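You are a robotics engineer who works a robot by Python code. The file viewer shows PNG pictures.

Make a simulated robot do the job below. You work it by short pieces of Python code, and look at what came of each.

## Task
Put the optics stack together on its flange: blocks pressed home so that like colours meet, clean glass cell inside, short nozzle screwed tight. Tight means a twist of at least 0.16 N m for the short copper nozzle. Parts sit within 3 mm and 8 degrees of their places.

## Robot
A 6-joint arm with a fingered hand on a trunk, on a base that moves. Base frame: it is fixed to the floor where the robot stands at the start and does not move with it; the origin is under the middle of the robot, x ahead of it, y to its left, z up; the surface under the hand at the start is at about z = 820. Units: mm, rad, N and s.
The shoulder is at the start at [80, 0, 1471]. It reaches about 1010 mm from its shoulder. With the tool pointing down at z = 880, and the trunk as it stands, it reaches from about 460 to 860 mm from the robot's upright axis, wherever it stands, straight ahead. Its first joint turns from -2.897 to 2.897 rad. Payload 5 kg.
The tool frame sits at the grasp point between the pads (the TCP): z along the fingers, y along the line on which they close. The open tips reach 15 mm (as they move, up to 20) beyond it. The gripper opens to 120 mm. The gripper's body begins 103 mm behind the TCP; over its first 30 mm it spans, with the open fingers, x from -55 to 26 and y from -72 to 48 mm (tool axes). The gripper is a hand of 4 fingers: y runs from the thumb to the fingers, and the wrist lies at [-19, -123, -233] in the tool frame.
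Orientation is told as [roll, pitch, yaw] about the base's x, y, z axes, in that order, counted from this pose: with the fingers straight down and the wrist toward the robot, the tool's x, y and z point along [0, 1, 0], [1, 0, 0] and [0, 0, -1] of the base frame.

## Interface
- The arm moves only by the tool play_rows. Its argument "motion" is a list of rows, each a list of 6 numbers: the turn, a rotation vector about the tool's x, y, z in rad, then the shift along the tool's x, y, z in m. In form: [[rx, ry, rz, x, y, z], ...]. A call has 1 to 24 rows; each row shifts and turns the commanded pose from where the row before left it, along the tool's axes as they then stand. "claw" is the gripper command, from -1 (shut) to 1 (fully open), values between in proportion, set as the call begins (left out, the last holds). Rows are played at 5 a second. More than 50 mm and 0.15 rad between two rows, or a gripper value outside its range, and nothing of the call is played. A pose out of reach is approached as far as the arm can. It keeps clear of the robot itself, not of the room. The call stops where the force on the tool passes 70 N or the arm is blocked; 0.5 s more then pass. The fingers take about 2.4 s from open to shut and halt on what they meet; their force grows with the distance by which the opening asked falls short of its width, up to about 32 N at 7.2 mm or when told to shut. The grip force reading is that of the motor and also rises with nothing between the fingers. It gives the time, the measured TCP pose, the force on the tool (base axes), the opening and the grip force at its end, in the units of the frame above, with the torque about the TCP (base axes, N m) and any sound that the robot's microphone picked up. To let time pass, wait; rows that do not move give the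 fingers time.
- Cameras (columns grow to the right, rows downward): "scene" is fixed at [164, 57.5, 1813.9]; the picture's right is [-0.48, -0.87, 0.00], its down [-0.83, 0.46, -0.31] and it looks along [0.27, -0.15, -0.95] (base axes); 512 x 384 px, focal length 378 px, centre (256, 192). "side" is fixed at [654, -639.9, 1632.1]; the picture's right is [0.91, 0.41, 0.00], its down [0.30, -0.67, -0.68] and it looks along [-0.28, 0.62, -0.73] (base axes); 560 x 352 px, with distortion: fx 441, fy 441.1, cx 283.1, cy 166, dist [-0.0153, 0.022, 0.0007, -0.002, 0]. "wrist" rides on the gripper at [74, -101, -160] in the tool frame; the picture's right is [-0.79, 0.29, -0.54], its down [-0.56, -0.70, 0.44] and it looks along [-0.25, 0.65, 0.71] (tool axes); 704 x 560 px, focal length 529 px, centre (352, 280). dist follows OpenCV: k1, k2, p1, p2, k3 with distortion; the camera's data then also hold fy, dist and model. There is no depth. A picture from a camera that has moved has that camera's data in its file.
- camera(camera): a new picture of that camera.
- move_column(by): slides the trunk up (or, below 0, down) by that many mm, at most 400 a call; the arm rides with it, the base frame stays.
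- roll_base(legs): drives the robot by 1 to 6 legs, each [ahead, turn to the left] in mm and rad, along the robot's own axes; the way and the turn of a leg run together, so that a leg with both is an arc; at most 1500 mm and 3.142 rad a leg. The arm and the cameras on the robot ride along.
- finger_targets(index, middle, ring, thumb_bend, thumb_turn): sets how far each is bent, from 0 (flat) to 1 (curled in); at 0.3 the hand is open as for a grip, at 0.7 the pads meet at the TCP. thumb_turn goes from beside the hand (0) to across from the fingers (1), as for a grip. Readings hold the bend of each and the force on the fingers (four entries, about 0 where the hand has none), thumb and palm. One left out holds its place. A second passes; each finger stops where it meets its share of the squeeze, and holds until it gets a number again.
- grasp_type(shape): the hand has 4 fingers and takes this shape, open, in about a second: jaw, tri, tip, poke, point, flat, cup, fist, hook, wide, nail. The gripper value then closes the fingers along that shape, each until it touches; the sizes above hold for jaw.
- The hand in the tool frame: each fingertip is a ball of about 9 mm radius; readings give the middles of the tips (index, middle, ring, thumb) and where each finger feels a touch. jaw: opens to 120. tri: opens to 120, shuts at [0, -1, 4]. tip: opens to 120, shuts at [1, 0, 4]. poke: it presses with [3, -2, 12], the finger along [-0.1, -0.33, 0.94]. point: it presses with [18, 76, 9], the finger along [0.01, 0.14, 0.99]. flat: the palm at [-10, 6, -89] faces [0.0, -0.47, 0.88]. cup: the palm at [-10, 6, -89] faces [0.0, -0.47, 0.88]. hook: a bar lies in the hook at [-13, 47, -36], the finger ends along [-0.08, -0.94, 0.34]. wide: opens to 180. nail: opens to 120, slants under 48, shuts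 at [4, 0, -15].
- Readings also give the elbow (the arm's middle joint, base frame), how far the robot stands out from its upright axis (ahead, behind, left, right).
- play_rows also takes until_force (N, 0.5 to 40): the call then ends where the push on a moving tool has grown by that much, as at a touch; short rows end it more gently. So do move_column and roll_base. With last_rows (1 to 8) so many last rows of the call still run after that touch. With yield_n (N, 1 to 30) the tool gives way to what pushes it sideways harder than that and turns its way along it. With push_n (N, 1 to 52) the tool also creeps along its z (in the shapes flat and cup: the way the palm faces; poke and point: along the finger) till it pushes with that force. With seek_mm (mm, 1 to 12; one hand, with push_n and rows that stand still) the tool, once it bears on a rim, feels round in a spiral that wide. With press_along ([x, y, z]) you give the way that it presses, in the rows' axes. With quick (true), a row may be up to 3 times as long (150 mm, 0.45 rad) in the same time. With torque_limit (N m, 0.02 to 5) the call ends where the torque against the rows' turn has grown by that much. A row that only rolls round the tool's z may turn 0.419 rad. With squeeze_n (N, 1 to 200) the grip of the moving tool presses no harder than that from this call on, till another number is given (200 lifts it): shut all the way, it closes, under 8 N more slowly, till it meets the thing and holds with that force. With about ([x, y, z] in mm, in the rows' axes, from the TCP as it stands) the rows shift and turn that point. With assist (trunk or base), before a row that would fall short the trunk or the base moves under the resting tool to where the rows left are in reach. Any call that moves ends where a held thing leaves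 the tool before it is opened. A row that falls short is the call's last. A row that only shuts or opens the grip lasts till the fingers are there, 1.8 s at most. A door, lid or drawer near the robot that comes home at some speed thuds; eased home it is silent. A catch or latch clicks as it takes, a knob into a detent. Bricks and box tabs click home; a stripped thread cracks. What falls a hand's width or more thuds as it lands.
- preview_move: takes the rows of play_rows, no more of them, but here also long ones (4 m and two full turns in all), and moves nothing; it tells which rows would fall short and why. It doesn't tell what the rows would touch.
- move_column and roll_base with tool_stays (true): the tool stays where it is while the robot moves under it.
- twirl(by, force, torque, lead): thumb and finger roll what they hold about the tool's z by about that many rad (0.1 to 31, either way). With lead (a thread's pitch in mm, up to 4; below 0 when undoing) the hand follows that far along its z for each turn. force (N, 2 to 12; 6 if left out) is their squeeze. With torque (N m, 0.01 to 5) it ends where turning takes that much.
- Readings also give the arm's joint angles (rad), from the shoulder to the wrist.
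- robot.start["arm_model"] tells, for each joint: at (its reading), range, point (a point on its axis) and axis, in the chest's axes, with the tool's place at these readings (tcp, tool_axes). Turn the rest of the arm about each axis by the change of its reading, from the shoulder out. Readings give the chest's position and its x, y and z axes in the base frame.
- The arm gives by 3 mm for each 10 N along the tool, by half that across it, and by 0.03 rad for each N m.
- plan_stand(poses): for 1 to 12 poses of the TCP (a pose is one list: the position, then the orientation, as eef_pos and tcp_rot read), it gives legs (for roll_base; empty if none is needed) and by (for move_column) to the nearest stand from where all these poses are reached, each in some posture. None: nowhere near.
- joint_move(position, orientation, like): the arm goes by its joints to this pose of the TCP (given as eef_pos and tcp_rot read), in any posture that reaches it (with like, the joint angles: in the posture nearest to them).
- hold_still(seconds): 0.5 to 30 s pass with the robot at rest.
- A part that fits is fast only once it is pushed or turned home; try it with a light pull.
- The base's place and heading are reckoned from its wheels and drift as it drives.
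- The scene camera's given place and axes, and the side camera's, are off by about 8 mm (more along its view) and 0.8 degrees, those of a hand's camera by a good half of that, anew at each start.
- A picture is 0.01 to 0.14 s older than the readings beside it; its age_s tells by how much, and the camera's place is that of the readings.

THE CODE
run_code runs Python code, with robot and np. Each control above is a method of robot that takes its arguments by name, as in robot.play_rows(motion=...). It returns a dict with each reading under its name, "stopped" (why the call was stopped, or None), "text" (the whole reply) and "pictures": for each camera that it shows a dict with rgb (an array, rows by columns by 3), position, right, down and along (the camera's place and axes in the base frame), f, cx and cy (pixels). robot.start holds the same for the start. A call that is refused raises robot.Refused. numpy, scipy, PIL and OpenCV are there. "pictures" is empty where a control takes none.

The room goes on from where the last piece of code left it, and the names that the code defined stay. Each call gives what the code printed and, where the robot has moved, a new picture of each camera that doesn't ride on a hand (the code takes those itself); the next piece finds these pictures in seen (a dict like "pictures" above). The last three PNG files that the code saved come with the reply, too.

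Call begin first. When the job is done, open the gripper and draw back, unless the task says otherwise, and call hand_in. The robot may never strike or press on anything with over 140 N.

Request:
begin()

```text
The code runs in /workdir/runs/start0.
clock: 0.0
eef_pos: [385.6, -453.8, 1069.8]
tcp_rot: [-0.001, 0.001, -0.001]
contact_force: [0.5, 0.5, -0.1]
torque: [0.02, 0.01, -0.02]
finger_gap: 119.6
grip_force: 0.1
shape: jaw
bend: [0.3, 0.3, 0.3, 0.3, 0.97]
finger forces: [0.1, 0.1, 0.0, 0.0, 0.0, 0.0]
fingertips: [[7.4, 68.0, 3.7], [-14.4, 68.1, 4.6], [-35.8, 69.3, 0.1], [-0.5, -68.3, 2.2]]
joint angles: [1.203, 0.461, 0.0, 1.773, 0.635, -1.897, -0.888]
elbow: [155.7, -197.9, 1126.3]
trunk travel left (down, up): [-750.0, 90.0]
robot x, y, heading: [-0.9, -0.2, -0.001]
stands out: [478.0, 296.0, 338.0, 529.0]
chest position: [0.5, -0.5, 1471.0]
chest axes: [[1.0, 0.0, -0.0001], [0.0, 1.0, 0.0002], [0.0001, -0.0002, 1.0]]
at 0 s; pictures: scene, side
```

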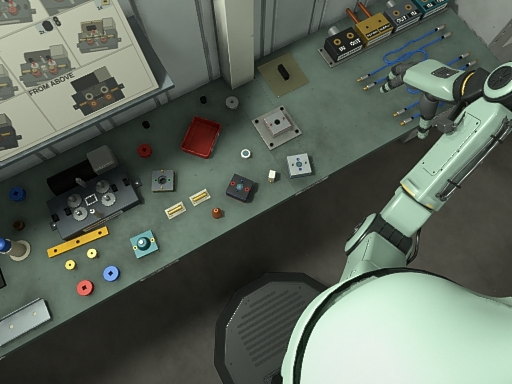

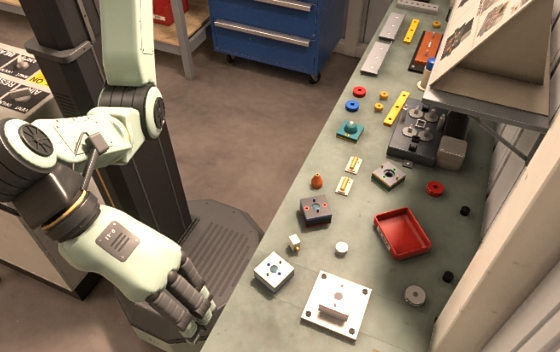

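```python
from PIL import Image
import cv2
print(robot.start.keys())
print(robot.start['arm_model'])
for k,v in robot.start['pictures'].items():
    print(k,{a:b for a,b in v.items() if a!='rgb'})
def save(im,name,box=None,s=1):
    if isinstance(im,dict): im=im['rgb']
    if box: im=im[box[1]:box[3],box[0]:box[2]]
    im=cv2.resize(np.ascontiguousarray(im),None,fx=s,fy=s,interpolation=cv2.INTER_CUBIC)
    Image.fromarray(im).save(name)
save(robot.start['pictures']['scene'],'a.png',(120,60,350,270),5)
save(robot.start['pictures']['side'],'b.png',(240,130,480,350),5)
r=robot.camera(camera='wrist'); print(r['text'])
save(r['pictures']['wrist'],'c.png')
```

```text
dict_keys(['stopped', 'text', 'clock', 'eef_pos', 'tcp_rot', 'contact_force', 'torque', 'finger_gap', 'grip_force', 'shape', 'bend', 'finger forces', 'fingertips', 'joint angles', 'elbow', 'trunk travel left (down, up)', 'robot x, y, heading', 'stands out', 'chest position', 'chest axes', 'pictures', 'arm_model'])
{'at': [1.20218, 0.46164, 0.0, 1.77291, 0.6346, -1.8977, -0.8882], 'range': [[-2.86234, 2.86234], [-1.15192, 2.16421], [0.0, 0.0], [0.03491, 2.56563], [-2.86234, 2.86234], [-2.00713, 2.00713], [-3.00197, 3.00197]], 'point': [[79.9, 0.3, 105.1], [79.9, 0.2, 0.1], [99.5, -50.5, -109.3], [157.7, -201.3, -347.2], [197.2, -303.4, -310.6], [262.8, -473.3, -168.2], [304.9, -473.3, -224.1]], 'axis': [[0.0001, -0.0002, -1.0], [-0.9329, -0.3602, 0.0], [0.0, 0.0, 0.0], [-0.9329, -0.3602, 0.0], [0.2837, -0.7348, 0.6161], [-0.6197, -0.6309, -0.4669], [0.6019, -0.0001, -0.7986]], 'slides': [False, False, False, False, False, False, False], 'tcp': [385.7, -453.9, -401.2], 'tool_axes': [[0.0, 1.0, -0.0002], [1.0, 0.0, 0.0001], [0.0001, -0.0002, -1.0]]}
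scene {'position': array([ 164. ,   57.5, 1813.9]), 'right': array([-0.4849, -0.8746,  0.    ]), 'down': array([-0.8324,  0.4615, -0.3067]), 'along': array([ 0.2682, -0.1487, -0.9518]), 'f': 377.8, 'cx': 256.0, 'cy': 192.0, 'age_s': 0.128}
wrist {'position': array([ 284.5, -380.1, 1230.1]), 'right': array([ 0.2887, -0.7896,  0.5415]), 'down': array([-0.7012, -0.5595, -0.4419]), 'along': array([ 0.6519, -0.2521, -0.7152]), 'f': 528.7, 'cx': 352.0, 'cy': 280.0, 'age_s': 0.125}
side {'position': array([ 654. , -639.9, 1632.1]), 'right': array([0.9112, 0.4121, 0.    ]), 'down': array([ 0.3027, -0.6694, -0.6784]), 'along': array([-0.2795,  0.6181, -0.7347]), 'f': 441.0, 'cx': 283.1, 'cy': 166.0, 'fy': 441.1, 'dist': array([-0.0153,  0.022 ,  0.0007, -0.002 ,  0.    ]), 'model': 'radial', 'age_s': 0.123}
taken
at 0 s; pictures: a.png, b.png, c.png
```

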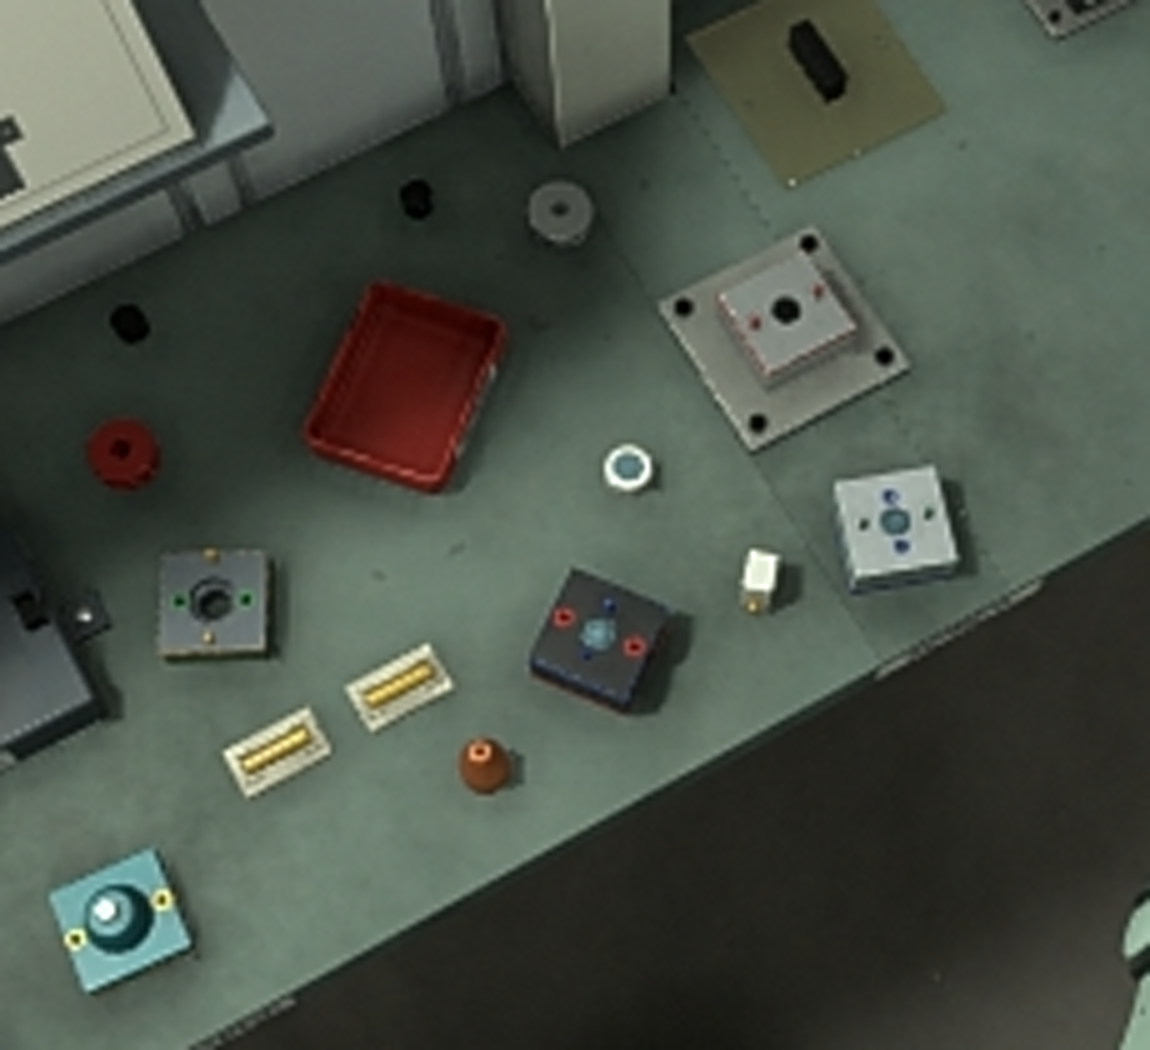

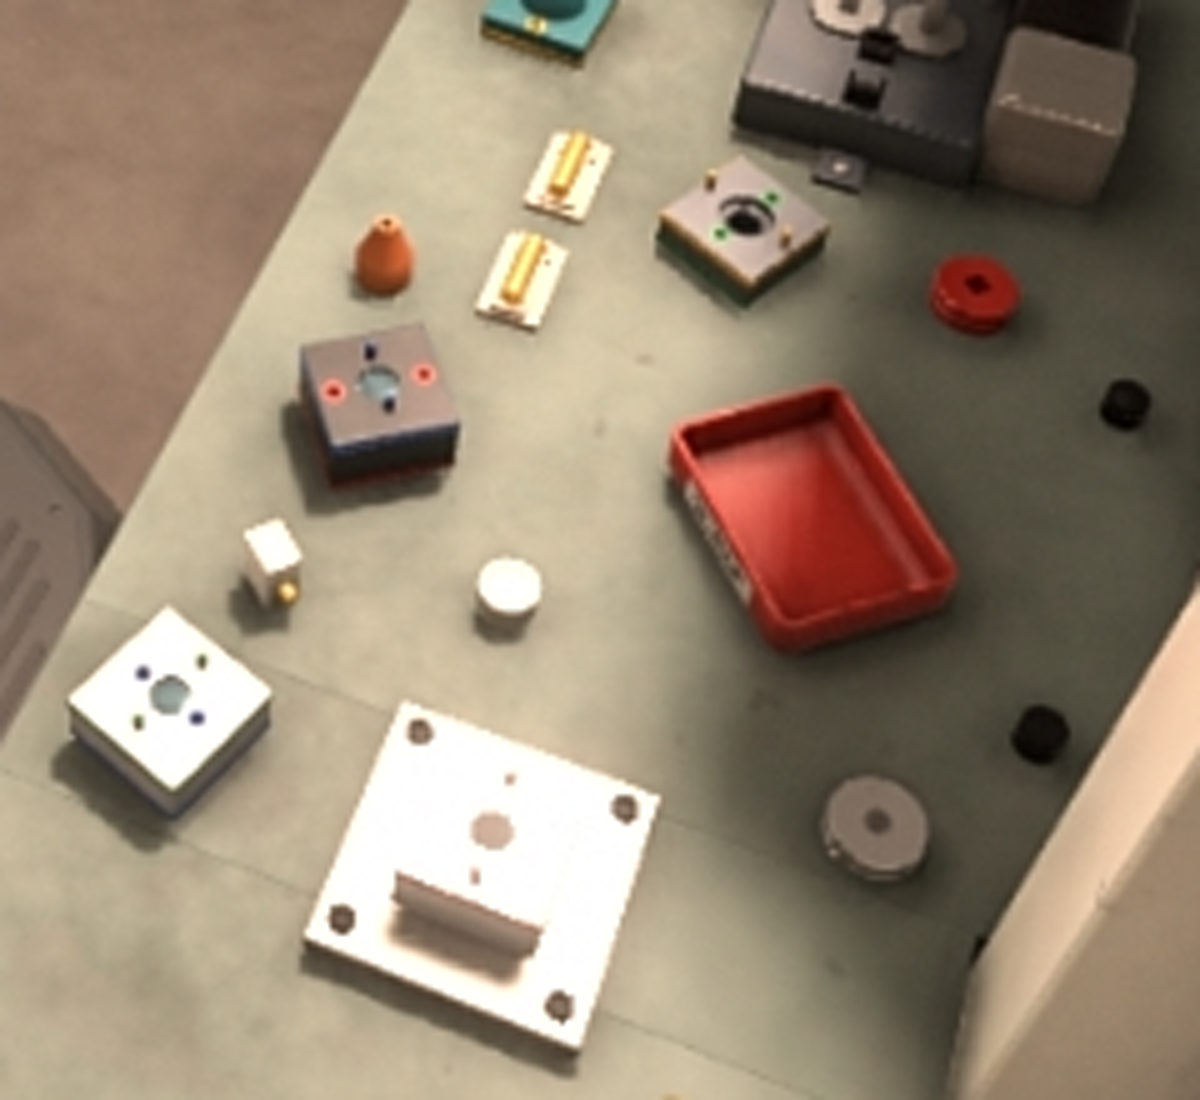

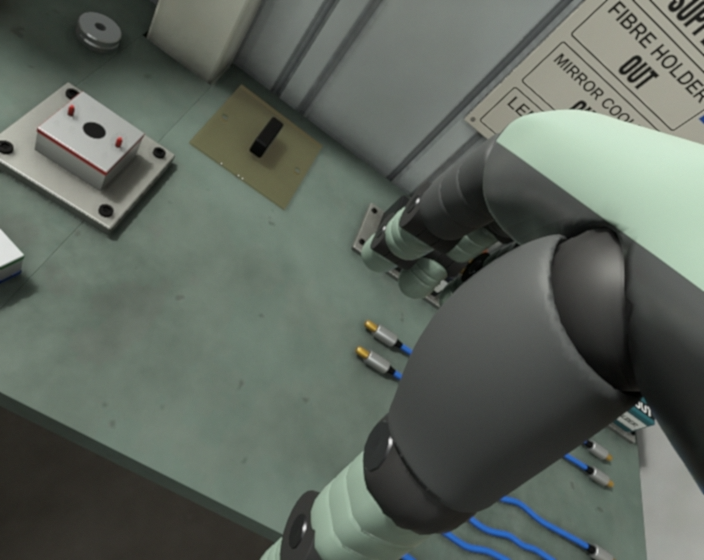

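```python
from scipy.spatial.transform import Rotation as Rot
np.set_printoptions(precision=2,suppress=True,linewidth=160)
R0=np.array([[0,1,0],[1,0,0],[0,0,-1.]]).T
def Rof(rpy): return Rot.from_euler('xyz',rpy).as_matrix()@R0
def rpyof(R): return Rot.from_matrix(R@R0.T).as_euler('xyz')
def ray(c,u,v):
    if 'dist' in c:
        K=np.array([[c['f'],0,c['cx']],[0,c.get('fy',c['f']),c['cy']],[0,0,1]])
        x,y=cv2.undistortPoints(np.array([[[u,v]]],float),K,np.array(c['dist']))[0,0]
    else: x,y=(u-c['cx'])/c['f'],(v-c['cy'])/c['f']
    d=c['along']+x*c['right']+y*c['down']
    return np.array(c['position']),d/np.linalg.norm(d)
def onz(c,u,v,z):
    p,d=ray(c,u,v); return p+d*(z-p[2])/d[2]
def proj(c,P):
    d=np.array(P,float)-c['position']; z=d@c['along']
    return np.stack([c['cx']+c['f']*(d@c['right'])/z,c['cy']+c['f']*(d@c['down'])/z],-1)
def tri(rays):
    A=np.zeros((3,3));b=np.zeros(3)
    for p,d in rays:
        M=np.eye(3)-np.outer(d,d);A+=M;b+=M@p
    X=np.linalg.solve(A,b)
    return X,[round(float(np.linalg.norm(np.cross(X-p,d))),2) for p,d in rays]
S=robot.start['pictures']['scene'];D=robot.start['pictures']['side']
for n,a,b in [('flange',(786,310),(492,830)),('white',(895,521),(170,692)),('dark',(598,635),(379,385)),('grey',(213,600),(747,215)),('cell',(628,467),(509,585)),('nozzle',(480,751),(387,223)),('teal',(105,908),(550,-35)),('whitething',(761,570),(272,545)),('tray',(405,390),(815,530))]:
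    print(n,tri([ray(S,120+a[0]/5,60+a[1]/5),ray(D,240+b[0]/5,130+b[1]/5)]))
for uv in [(0,358),(200,250),(400,140),(235,88),(254,80),(172,86),(0,165),(100,135)]:
    print(uv,onz(S,*uv,820))
save(S,'a.png',None,2);save(D,'b.png',None,2)
```

```text
flange (array([ 589.94, -246.43,  851.92]), [1.23, 1.23])
white (array([ 451.53, -237.61,  841.23]), [0.53, 0.53])
dark (array([471.91, -61.56, 844.53]), [0.89, 0.89])
grey (array([594.88, 112.89, 837.36]), [1.22, 1.22])
cell (array([ 557.47, -126.  ,  828.17]), [0.96, 0.96])
nozzle (array([442.36,  24.02, 852.35]), [0.42, 0.42])
teal (array([457.72, 228.13, 856.2 ]), [2.4, 2.4])
whitething (array([ 461.75, -157.87,  843.24]), [0.5, 0.5])
tray (array([668.82, -37.51, 816.73]), [2.1, 2.1])
(0, 358) [375.33 649.06 820.  ]
(200, 250) [375.23 109.03 820.  ]
(400, 140) [ 380.3  -538.65  820.  ]
(235, 88) [ 764.78 -202.76  820.  ]
(254, 80) [ 761.5  -266.79  820.  ]
(172, 86) [863.79 -38.62 820.  ]
(0, 165) [865.44 496.75 820.  ]
(100, 135) [815.98 214.25 820.  ]
at 0 s; pictures: a.png, b.png
```

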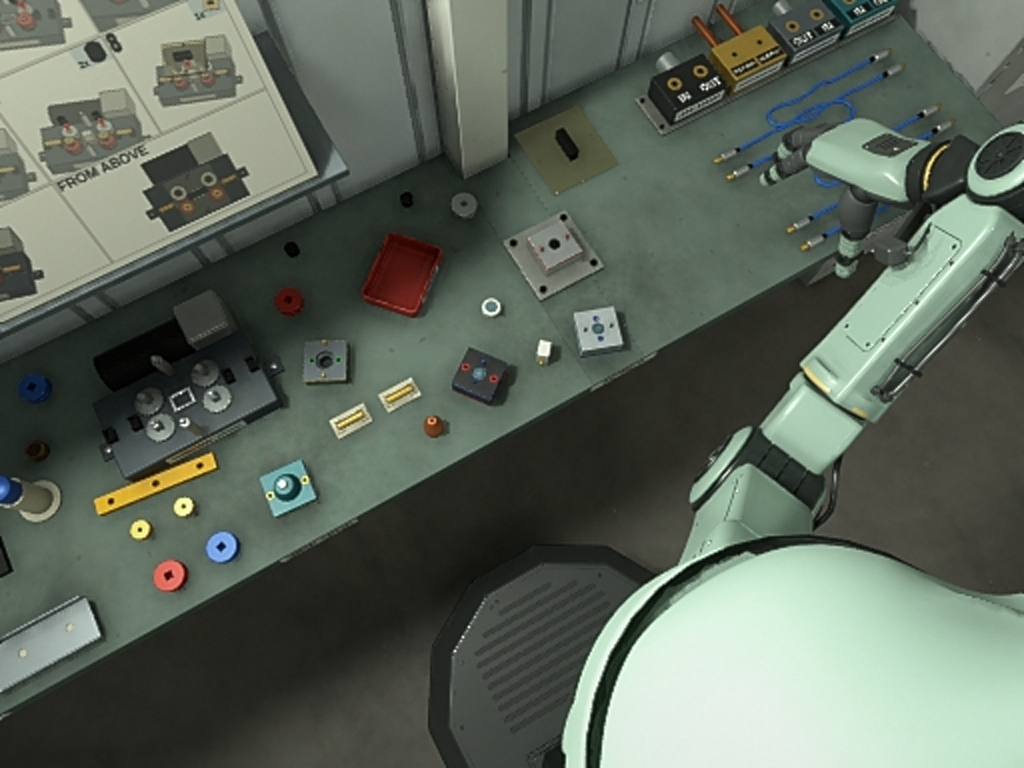

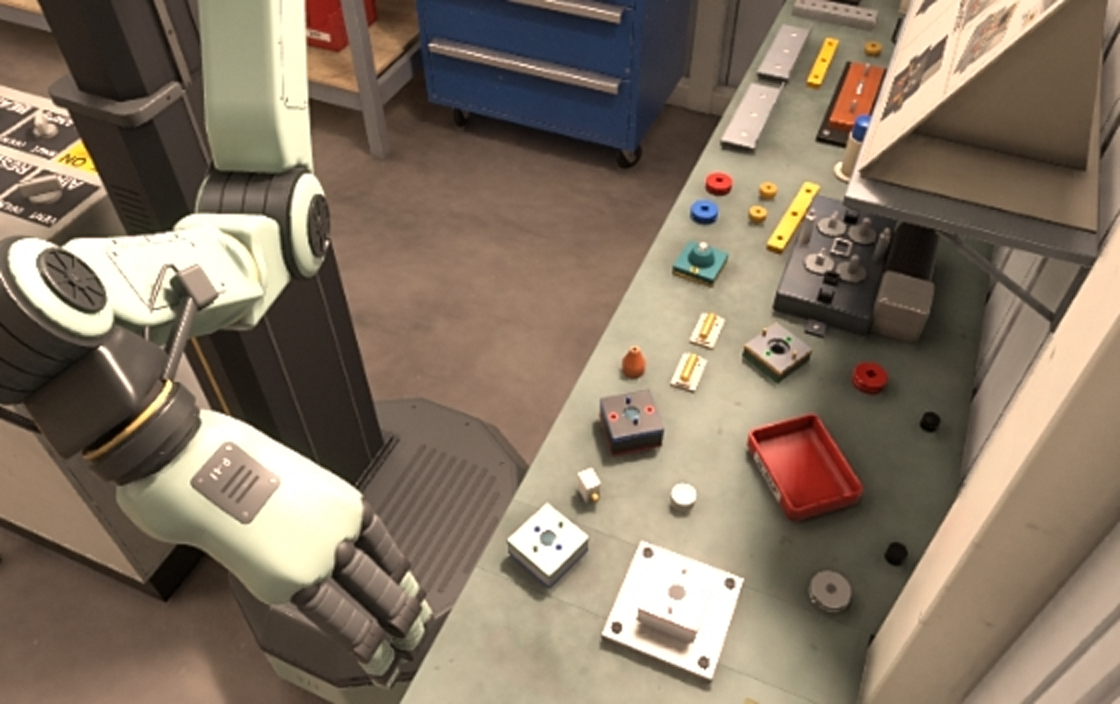

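```python
print('shelf',tri([ray(S,174,86),ray(D,423,101)]))
last=robot.start
def upd(r):
    global last
    if 'eef_pos' in r: last=r
    return r
def pose(): return np.array(last['eef_pos'],float),Rof(last['tcp_rot'])
def brief(r,tag=''):
    print(tag,'t',r['clock'],'pos',r['eef_pos'],'rot',r['tcp_rot'],'F',r['contact_force'],'T',r['torque'],'gap',r['finger_gap'],'grip',r['grip_force'],'ff',r['finger forces'],'stop:',r['stopped'])
def rows_to(p1,R1,step=40,astep=0.12,p0=None,Rs=None):
    if p0 is None: p0,Rs=pose()
    p1=np.array(p1,float)
    rv=Rot.from_matrix(Rs.T@R1).as_rotvec()
    n=max(1,int(np.ceil(max(np.linalg.norm(p1-p0)/step,np.linalg.norm(rv)/astep))))
    rows=[];R=Rs.copy()
    for i in range(n):
        d=R.T@((p1-p0)/n)/1000
        rows.append([float(x) for x in list(rv/n)+list(d)])
        R=R@Rot.from_rotvec(rv/n).as_matrix()
    return rows
def goto(p1,R1=None,step=40,astep=0.12,show=True,**kw):
    if R1 is None: R1=pose()[1]
    if np.shape(R1)==(3,): R1=Rof(R1)
    rows=rows_to(p1,R1,step,astep)
    for i in range(0,len(rows),24):
        r=upd(robot.play_rows(motion=rows[i:i+24],**kw))
        if r['stopped']: break
    if show or r['stopped']: brief(r)
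    return r
def prev(p1,R1):
    if np.shape(R1)==(3,): R1=Rof(R1)
    rows=rows_to(p1,R1,300,0.5)
    return robot.preview_move(motion=rows)['text']
def wrist(name=None,box=None,s=1):
    r=robot.camera(camera='wrist'); c=r['pictures']['wrist']
    if name: save(c,name,box,s)
    return c
for p,o in [([500,-330,1000],[0,0,0]),([500,-130,1000],[0,0,0]),([450,50,1000],[0,0,0]),([450,228,850],[0,0,0]),([472,-61,835],[0,0,0]),([590,-246,880],[0,0,0]),([451,-237,835],[0,0,0])]:
    print(p,prev(p,o))
```

```text
shelf (array([ 626.66,   -8.56, 1158.  ]), [2.5, 2.5])
[500, -330, 1000] every row is in reach
fingertips at the last pose, as now bent (base frame): [[568.0, -322.0, 996.0], [569.0, -344.0, 995.0], [569.0, -366.0, 1000.0], [431.0, -330.0, 998.0]]
[500, -130, 1000] every row is in reach
fingertips at the last pose, as now bent (base frame): [[568.0, -122.0, 996.0], [569.0, -144.0, 995.0], [569.0, -166.0, 1000.0], [431.0, -130.0, 998.0]]
[450, 50, 1000] every row is in reach
fingertips at the last pose, as now bent (base frame): [[518.0, 58.0, 996.0], [519.0, 36.0, 995.0], [519.0, 14.0, 1000.0], [381.0, 50.0, 998.0]]
[450, 228, 850] would fall short: row 2, 3 (row 2: the arm would meet the robot's body; short by 100.0 mm and 0.0 rad; another posture of the arm reaches the last pose; with assist the robot looks for a place from which the rows are in reach)
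fingertips at the last pose, as now bent (base frame): [[518.0, 236.0, 847.0], [519.0, 214.0, 845.0], [519.0, 192.0, 850.0], [381.0, 228.0, 848.0]]
[472, -61, 835] every row is in reach
fingertips at the last pose, as now bent (base frame): [[540.0, -53.0, 831.0], [541.0, -75.0, 830.0], [541.0, -97.0, 835.0], [403.0, -61.0, 833.0]]
[590, -246, 880] every row is in reach
fingertips at the last pose, as now bent (base frame): [[658.0, -238.0, 876.0], [659.0, -260.0, 875.0], [659.0, -282.0, 880.0], [521.0, -246.0, 878.0]]
[451, -237, 835] every row is in reach
fingertips at the last pose, as now bent (base frame): [[519.0, -229.0, 831.0], [520.0, -251.0, 830.0], [520.0, -273.0, 835.0], [382.0, -237.0, 833.0]]
at 0 s; pictures: scene, side
```

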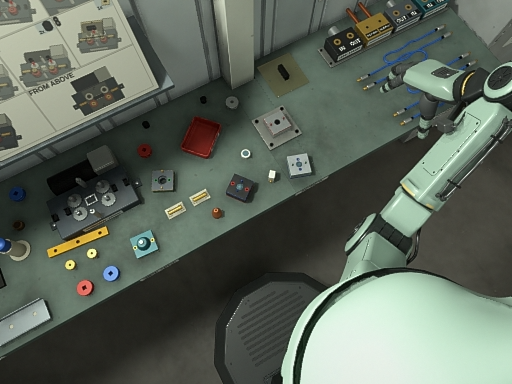

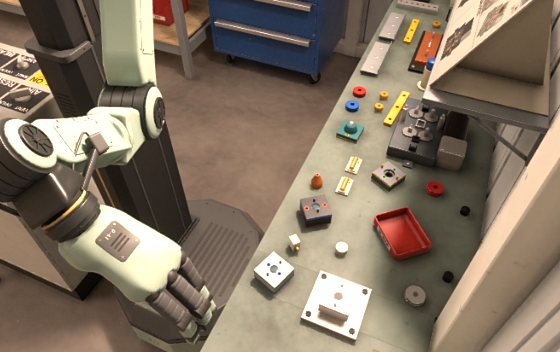

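```python
W={}
goto([470,-330,960],[0,0,0]); W['a']=wrist('a.png',s=1.5)
goto([400,-300,930],[0,0,0]); W['b']=wrist('b.png',s=1.5)
goto([420,-150,930],[0,0,0]); W['c']=wrist('c.png',s=1.5)
print(last['text'])
```

```text
t 1.5 pos [469.6, -330.6, 957.3] rot [-0.002, 0.004, 0.0] F [-0.9, -0.8, 0.9] T [0.01, -0.01, 0.01] gap 119.7 grip 0.1 ff [0.0, 0.0, 0.0, 0.0, 0.1, 0.0] stop: None
 t 2.6 pos [400.4, -299.7, 932.9] rot [-0.001, -0.004, 0.001] F [-0.7, 0.6, 1.2] T [0.02, -0.03, 0.0] gap 119.7 grip 0.1 ff [0.0, 0.0, 0.0, 0.1, 0.0, 0.1] stop: None
 t 4.4 pos [421.2, -149.4, 929.8] rot [0.0, 0.0, 0.0] F [0.0, -0.9, -1.0] T [-0.01, -0.03, 0.04] gap 119.7 grip 0.1 ff [0.1, 0.0, 0.0, 0.0, 0.0, 0.0] stop: None
clock: 4.4
eef_pos: [421.2, -149.4, 929.8]
tcp_rot: [0.0, 0.0, 0.0]
contact_force: [0.0, -0.9, -1.0]
torque: [-0.01, -0.03, 0.04]
finger_gap: 119.7
grip_force: 0.1
shape: jaw
bend: [0.3, 0.3, 0.3, 0.3, 0.97]
finger forces: [0.1, 0.0, 0.0, 0.0, 0.0, 0.0]
fingertips: [[7.4, 68.0, 3.7], [-14.4, 68.1, 4.6], [-35.8, 69.3, 0.1], [-0.5, -68.3, 2.2]]
joint angles: [0.658, -0.223, 0.0, 2.197, 0.38, -1.447, -0.602]
elbow: [37.7, 32.7, 1066.2]
joints allow a turn about the tool's z of: [0.349, -1.047]
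trunk travel left (down, up): [-750.0, 90.0]
robot x, y, heading: [-0.9, -0.2, -0.001]
stands out: [513.0, 296.0, 338.0, 338.0]
chest position: [0.1, -0.9, 1470.1]
chest axes: [[1.0, 0.0, -0.0001], [0.0, 1.0, 0.0003], [0.0001, -0.0003, 1.0]]
at 4 s; pictures: scene, side, a.png, b.png, c.png
```

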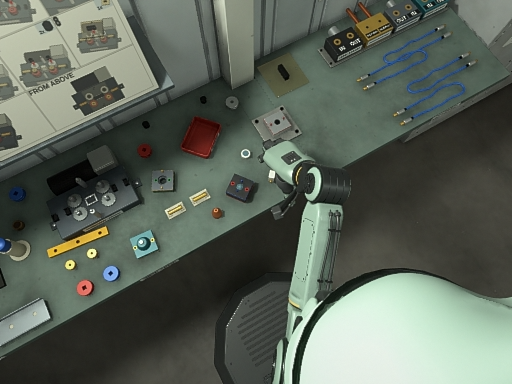

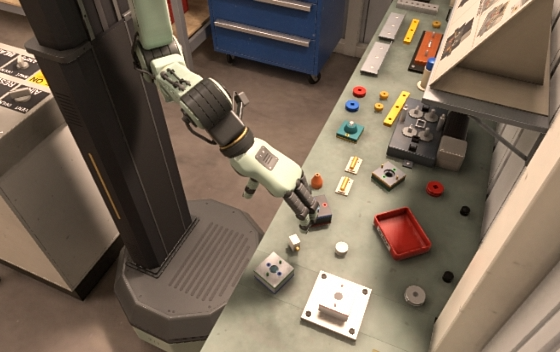

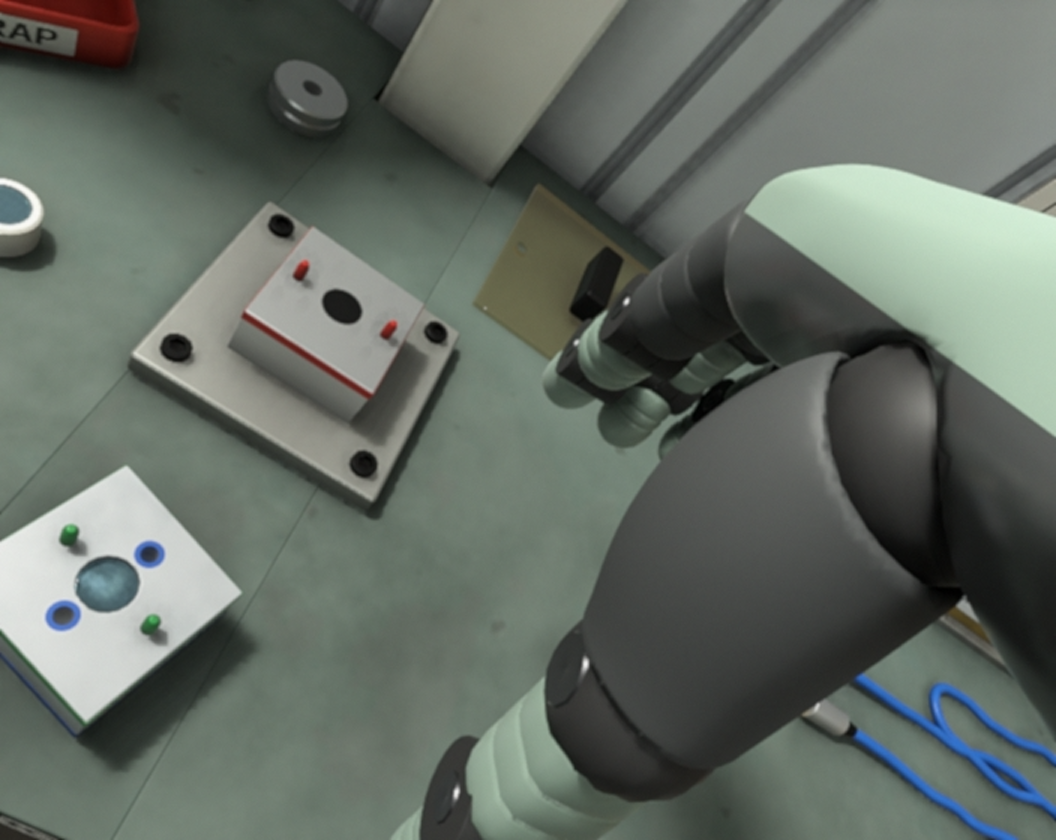

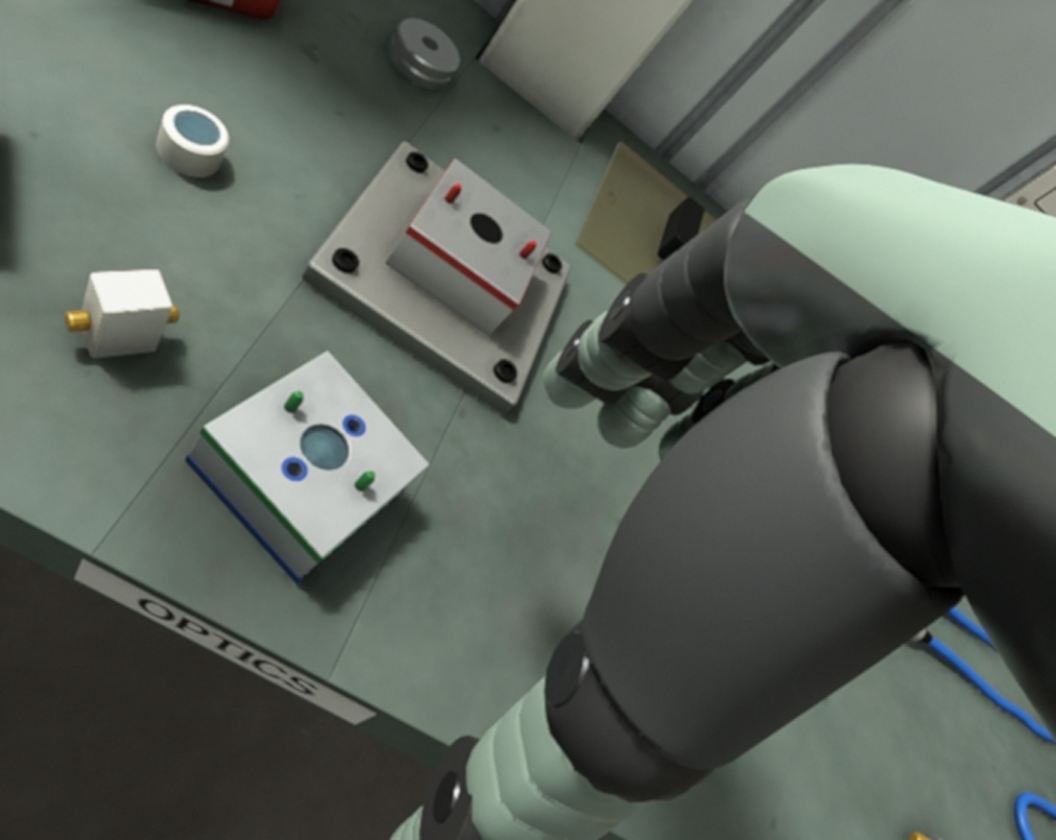

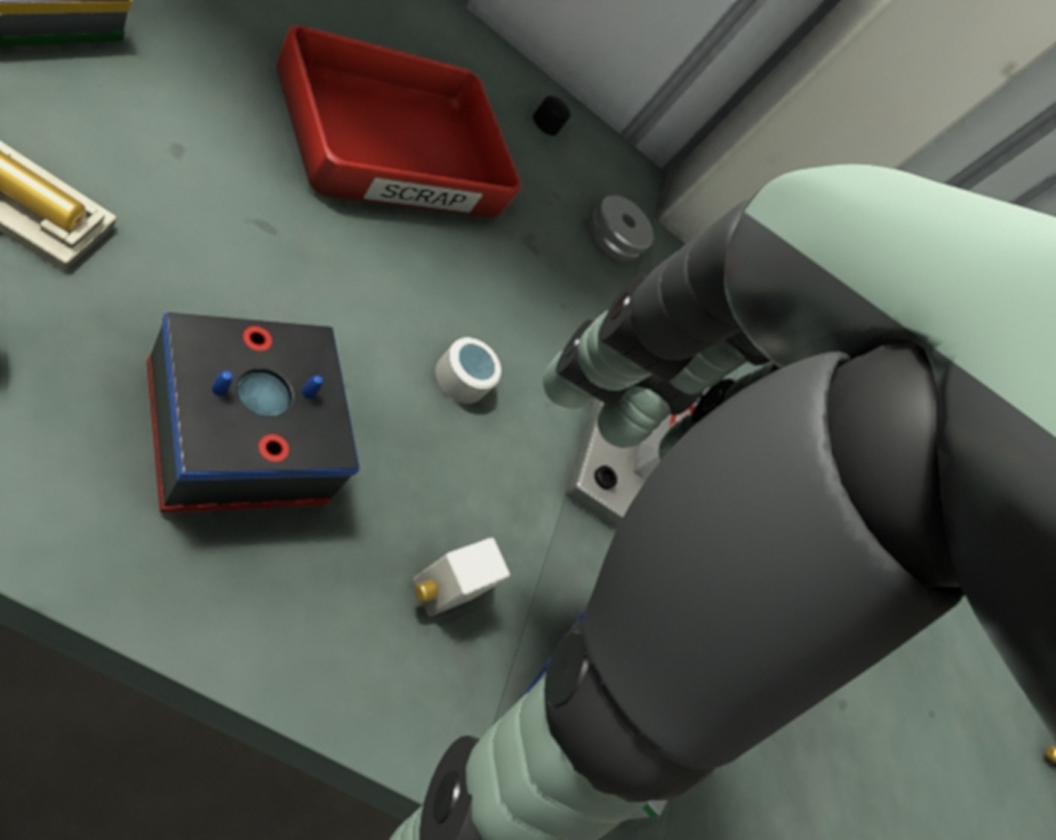

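```python
goto([430,-60,940],[0,0,0]); W['d']=wrist('a.png',s=1.5)
print(prev([490,40,930],[0,0,0.2]));print(prev([440,120,940],[0,0,0.4]))
goto([490,40,930],[0,0,0.2]); W['e']=wrist('b.png',s=1.5)
goto([440,110,940],[0,0,0.4]); W['f']=wrist('c.png',s=1.5)
print(last['text'])
```

```text
t 5.4 pos [426.2, -91.8, 935.6] rot [-0.002, 0.0, 0.0] F [-0.1, -0.3, 0.5] T [0.03, -0.02, -0.03] gap 119.7 grip 0.1 ff [0.1, 0.1, 0.0, 0.1, 0.1, 0.1] stop: None
every row is in reach
fingertips at the last pose, as now bent (base frame): [[554.0, 60.0, 928.0], [560.0, 38.0, 927.0], [564.0, 17.0, 932.0], [422.0, 25.0, 930.0]]
would fall short: row 1 (row 1: the arm would meet the robot's body; short by 212.0 mm and 0.401 rad; another posture of the arm reaches the last pose; with assist the robot looks for a place from which the rows are in reach)
fingertips at the last pose, as now bent (base frame): [[499.0, 152.0, 939.0], [508.0, 132.0, 938.0], [517.0, 112.0, 943.0], [376.0, 92.0, 940.0]]
 t 7.1 pos [490.4, 38.9, 934.2] rot [0.006, -0.002, 0.201] F [-0.2, -0.1, -0.1] T [0.01, 0.0, 0.01] gap 119.7 grip 0.0 ff [0.0, 0.0, 0.0, 0.1, 0.1, 0.0] stop: None
 t 8.2 pos [440.3, 111.4, 938.3] rot [-0.003, 0.002, 0.4] F [0.4, -0.3, -0.4] T [-0.01, 0.0, 0.03] gap 119.7 grip 0.0 ff [0.0, 0.0, 0.0, 0.1, 0.1, 0.0] stop: None
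clock: 8.2
eef_pos: [440.3, 111.4, 938.3]
tcp_rot: [-0.003, 0.002, 0.4]
contact_force: [0.4, -0.3, -0.4]
torque: [-0.01, 0.0, 0.03]
finger_gap: 119.7
grip_force: 0.0
shape: jaw
bend: [0.3, 0.3, 0.3, 0.3, 0.97]
finger forces: [0.0, 0.0, 0.0, 0.1, 0.1, 0.0]
fingertips: [[7.4, 68.0, 3.7], [-14.4, 68.1, 4.6], [-35.8, 69.3, 0.1], [0.6, -69.9, 2.4]]
joint angles: [-0.176, -0.258, 0.0, 2.25, 0.134, -1.361, -0.208]
elbow: [15.2, -11.7, 1066.8]
joints allow a turn about the tool's z of: [1.396, -1.222]
trunk travel left (down, up): [-750.0, 90.0]
robot x, y, heading: [-0.9, -0.2, -0.001]
stands out: [535.0, 296.0, 338.0, 338.0]
chest position: [0.0, 0.5, 1470.2]
chest axes: [[1.0, 0.0, 0.0002], [0.0, 1.0, -0.0002], [-0.0002, 0.0002, 1.0]]
at 8 s; pictures: scene, side, a.png, b.png, c.png
```

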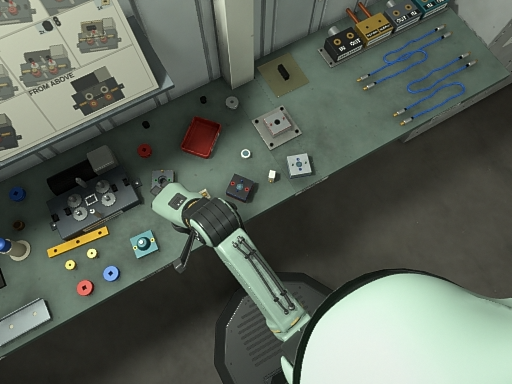

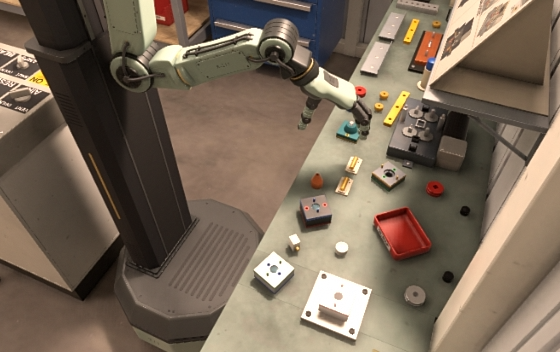

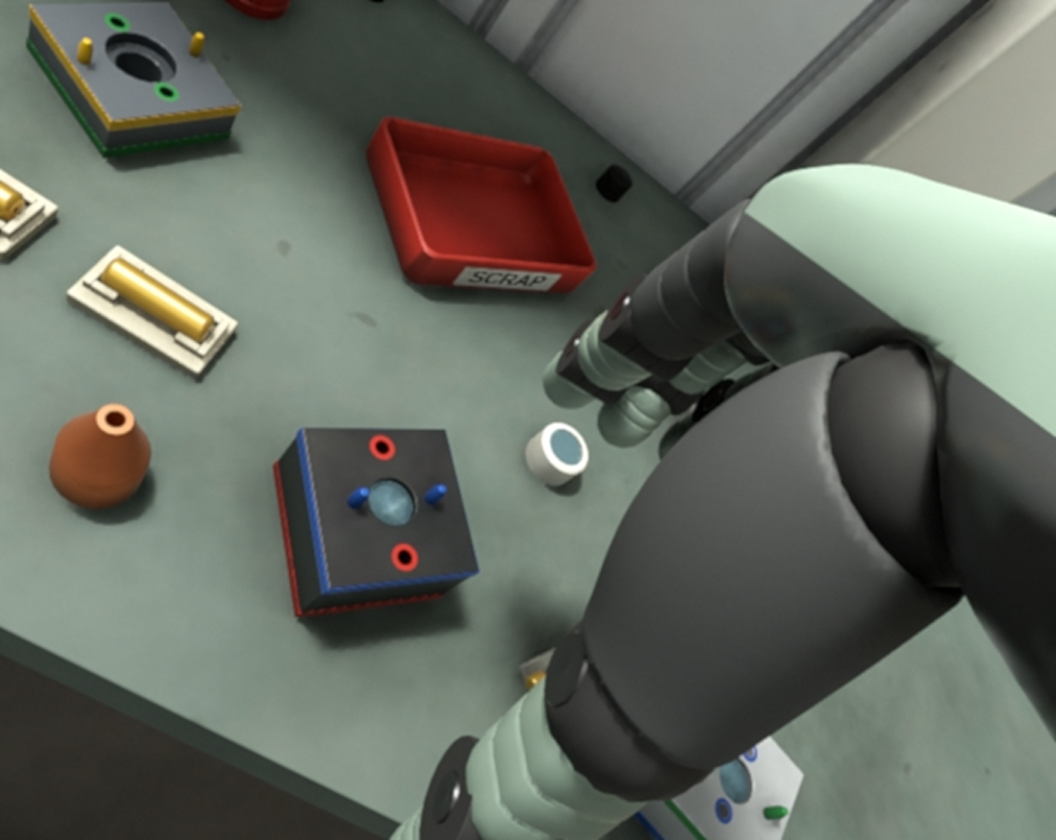

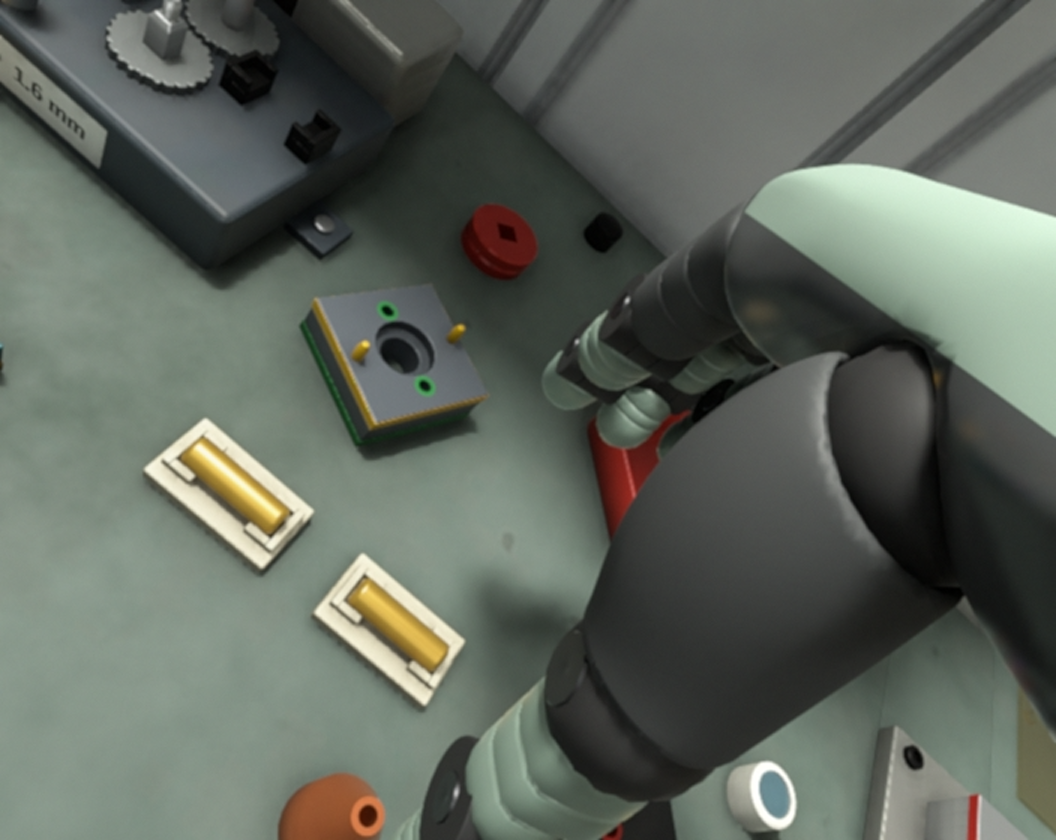

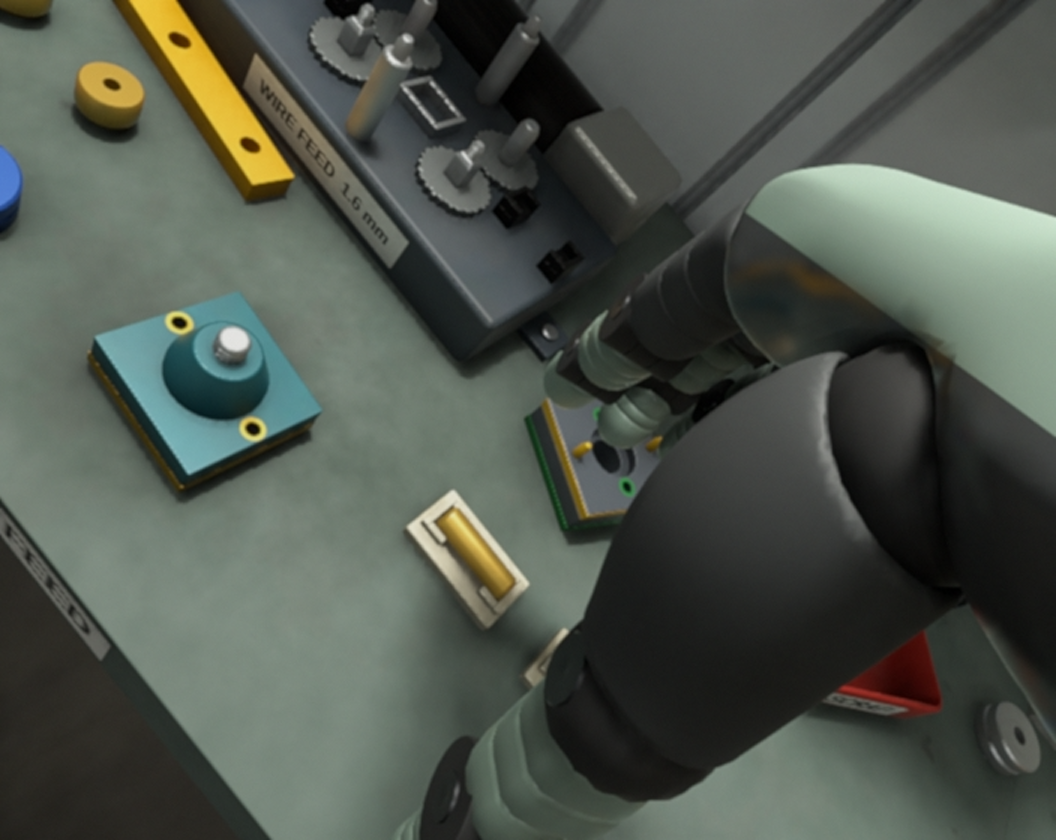

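```python
def T(obs,s=1.5):
    return tri([ray(W[k],(u+0.5)/s-0.5,(v+0.5)/s-0.5) for k,u,v in obs])
P={}
for n,o in dict(
 fl_c=[('a',342,306),('b',486,228)],
 fl_p1=[('a',303,264),('b',456,187)],fl_p2=[('a',392,324),('b',532,244)],
 fl_1=[('a',313,227),('b',456,159)],fl_2=[('a',246,308),('b',409,224)],fl_3=[('a',373,392),('b',518,304)],
 wh_h1=[('a',149,554),('b',353,425),('d',751,753)],wh_h2=[('a',63,615),('b',294,468),('d',723,810)],
 wh_1=[('a',127,466),('b',328,352)],wh_2=[('a',241,594),('b',428,463),('d',803,777)],wh_3=[('a',84,725),('b',323,557)],
 dk_h1=[('c',257,338),('d',382,447)],dk_h2=[('c',273,447),('d',404,557)],
 dk_1=[('c',168,313),('d',302,429)],dk_2=[('c',332,326),('d',444,430)],dk_3=[('c',358,468),('d',478,570)],dk_4=[('c',183,472),('d',328,589)],dk_b=[('c',162,512),('d',297,616)],
 gr_h1=[('d',117,21),('e',388,311)],gr_h2=[('d',166,92),('e',425,385),('f',627,487)],
 gr_p1=[('d',86,40),('e',365,343),('f',588,446)],gr_p2=[('d',200,34),('e',462,326)],
 gr_3=[('d',240,105),('e',487,395)],gr_4=[('d',108,122),('e',375,425),('f',581,516)],gr_b=[('d',105,155),('e',360,446),('f',565,531)],
 cell=[('b',196,126),('c',476,361),('d',565,447),('e',774,794)],
 noz=[('d',115,418),('e',368,817)],
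).items():
    P[n],e=T(o);print(n,P[n],e)
for a,b in [('fl_p1','fl_p2'),('fl_2','fl_3'),('fl_1','fl_2'),('wh_h1','wh_h2'),('wh_1','wh_2'),('wh_2','wh_3'),('dk_h1','dk_h2'),('dk_1','dk_2'),('dk_2','dk_3'),('gr_h1','gr_h2'),('gr_p1','gr_p2'),('gr_3','gr_4')]:
    d=P[a]-P[b];print(a,b,np.linalg.norm(d).round(1),np.degrees(np.arctan2(d[1],d[0])).round(1))
for uv in [(179,322),(253,428),(94,338),(238,292),(321,410),(186,475)]: print(onz(W['f'],uv[0]/1.5,uv[1]/1.5,832))
```

```text
fl_c [ 596.43 -252.61  858.46] [0.01, 0.01]
fl_p1 [ 595.   -230.77  867.43] [0.03, 0.03]
fl_p2 [ 596.06 -273.39  867.78] [0.0, 0.0]
fl_1 [ 623.8  -223.5   858.78] [0.14, 0.14]
fl_2 [ 569.34 -223.56  855.57] [0.09, 0.09]
fl_3 [ 569.01 -282.52  857.01] [0.08, 0.08]
wh_h1 [ 468.25 -248.97  853.01] [0.58, 1.61, 2.0]
wh_h2 [ 441.1  -239.66  851.48] [0.9, 1.41, 2.21]
wh_1 [ 491.77 -226.59  847.73] [0.08, 0.08]
wh_2 [ 472.5  -280.15  852.3 ] [1.01, 1.09, 1.82]
wh_3 [ 417.21 -262.63  851.77] [0.13, 0.13]
dk_h1 [490.81 -53.91 859.86] [0.83, 0.83]
dk_h2 [457.14 -78.67 861.61] [0.61, 0.61]
dk_1 [481.35 -27.14 856.43] [0.53, 0.53]
dk_2 [513.53 -71.5  860.07] [0.53, 0.53]
dk_3 [ 468.56 -105.51  860.83] [0.84, 0.84]
dk_4 [434.8  -61.45 859.27] [0.38, 0.38]
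dk_b [434.84 -62.09 827.61] [0.55, 0.55]
gr_h1 [603.09 123.67 849.02] [0.56, 0.56]
gr_h2 [591.19  92.46 845.22] [1.09, 1.05, 1.01]
gr_p1 [577.14 119.77 855.33] [0.73, 0.79, 0.65]
gr_p2 [618.17  97.6  857.6 ] [0.62, 0.62]
gr_3 [608.83  69.75 847.42] [0.54, 0.54]
gr_4 [560.67  96.6  842.4 ] [0.97, 2.21, 1.31]
gr_b [560.02  94.75 826.98] [1.14, 1.46, 1.29]
cell [ 560.82 -130.91  839.72] [3.03, 1.55, 1.02, 2.78]
noz [445.22  19.5  864.35] [0.43, 0.43]
fl_p1 fl_p2 42.6 91.4
fl_2 fl_3 59.0 89.7
fl_1 fl_2 54.6 0.1
wh_h1 wh_h2 28.7 -18.9
wh_1 wh_2 57.1 70.2
wh_2 wh_3 58.0 -17.6
dk_h1 dk_h2 41.8 36.3
dk_1 dk_2 54.9 126.0
dk_2 dk_3 56.4 37.1
gr_h1 gr_h2 33.6 69.1
gr_p1 gr_p2 46.7 151.6
gr_3 gr_4 55.4 -29.1
[468.63 253.46 832.  ]
[466.16 204.66 832.  ]
[439.05 259.26 832.  ]
[497.28 256.22 832.  ]
[494.27 198.16 832.  ]
[435.39 201.22 832.  ]
at 8 s; pictures: none, as the robot has not moved
```

```python
STD=('clock','eef_pos','tcp_rot','contact_force','torque','finger_gap','grip_force','shape','bend','finger forces','fingertips','joint angles','elbow','joints allow','trunk travel','robot x','stands out','chest')
def brief(r,tag=''):
    print(tag,'t',r['clock'],'pos',r['eef_pos'],'rot',r['tcp_rot'],'F',r['contact_force'],'T',r['torque'],'gap',r['finger_gap'],'grip',r['grip_force'],'ff',r['finger forces'],'stop:',r['stopped'])
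    ex=[l for l in r['text'].split('\n') if not l.startswith(STD)]
    if ex: print('   >>',' | '.join(ex))
def still(t=0.5,show=False):
    r=upd(robot.hold_still(seconds=t))
    if show: brief(r,'still')
    return r
still(0.6,True)
d=np.radians
poses=[[472,-65,840,0,0,d(-53)],[455,-244,838,0,0,d(-19)],[597,110,835,0,0,d(-25)],[466,229,832,0,0,d(87)],[445,20,840,0,0,0],[596,-252,870,0,0,0],[596,-252,1000,0,0,0],[560,-131,830,0,0,0]]
poses=[[float(x) for x in p] for p in poses]
print(robot.plan_stand(poses=poses)['text'])
for p in poses: print(p,robot.plan_stand(poses=[p])['text'])
print(onz(D,72,297,0),onz(D,0,262,0))
```

```text
still t 8.8 pos [440.5, 111.5, 938.2] rot [-0.001, 0.002, 0.4] F [0.2, -0.3, 0.2] T [-0.03, 0.02, 0.0] gap 119.7 grip 0.0 ff [0.0, 0.0, 0.1, 0.0, 0.0, 0.0] stop: None
   >> mean force: [0.1, 0.16, -0.32]
legs: []
by: -100.0
[472.0, -65.0, 840.0, 0.0, 0.0, -0.9250245035569946] legs: []
by: 0.0
[455.0, -244.0, 838.0, 0.0, 0.0, -0.33161255787892263] legs: []
by: 0.0
[597.0, 110.0, 835.0, 0.0, 0.0, -0.4363323129985824] legs: []
by: 0.0
[466.0, 229.0, 832.0, 0.0, 0.0, 1.5184364492350666] legs: []
by: 0.0
[445.0, 20.0, 840.0, 0.0, 0.0, 0.0] legs: []
by: -100.0
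[596.0, -252.0, 870.0, 0.0, 0.0, 0.0] legs: []
by: 0.0
[596.0, -252.0, 1000.0, 0.0, 0.0, 0.0] legs: []
by: 0.0
[560.0, -131.0, 830.0, 0.0, 0.0, 0.0] legs: []
by: 0.0
[-436.37 -252.28    0.  ] [-821.79 -253.83    0.  ]
at 9 s; pictures: scene, side
```

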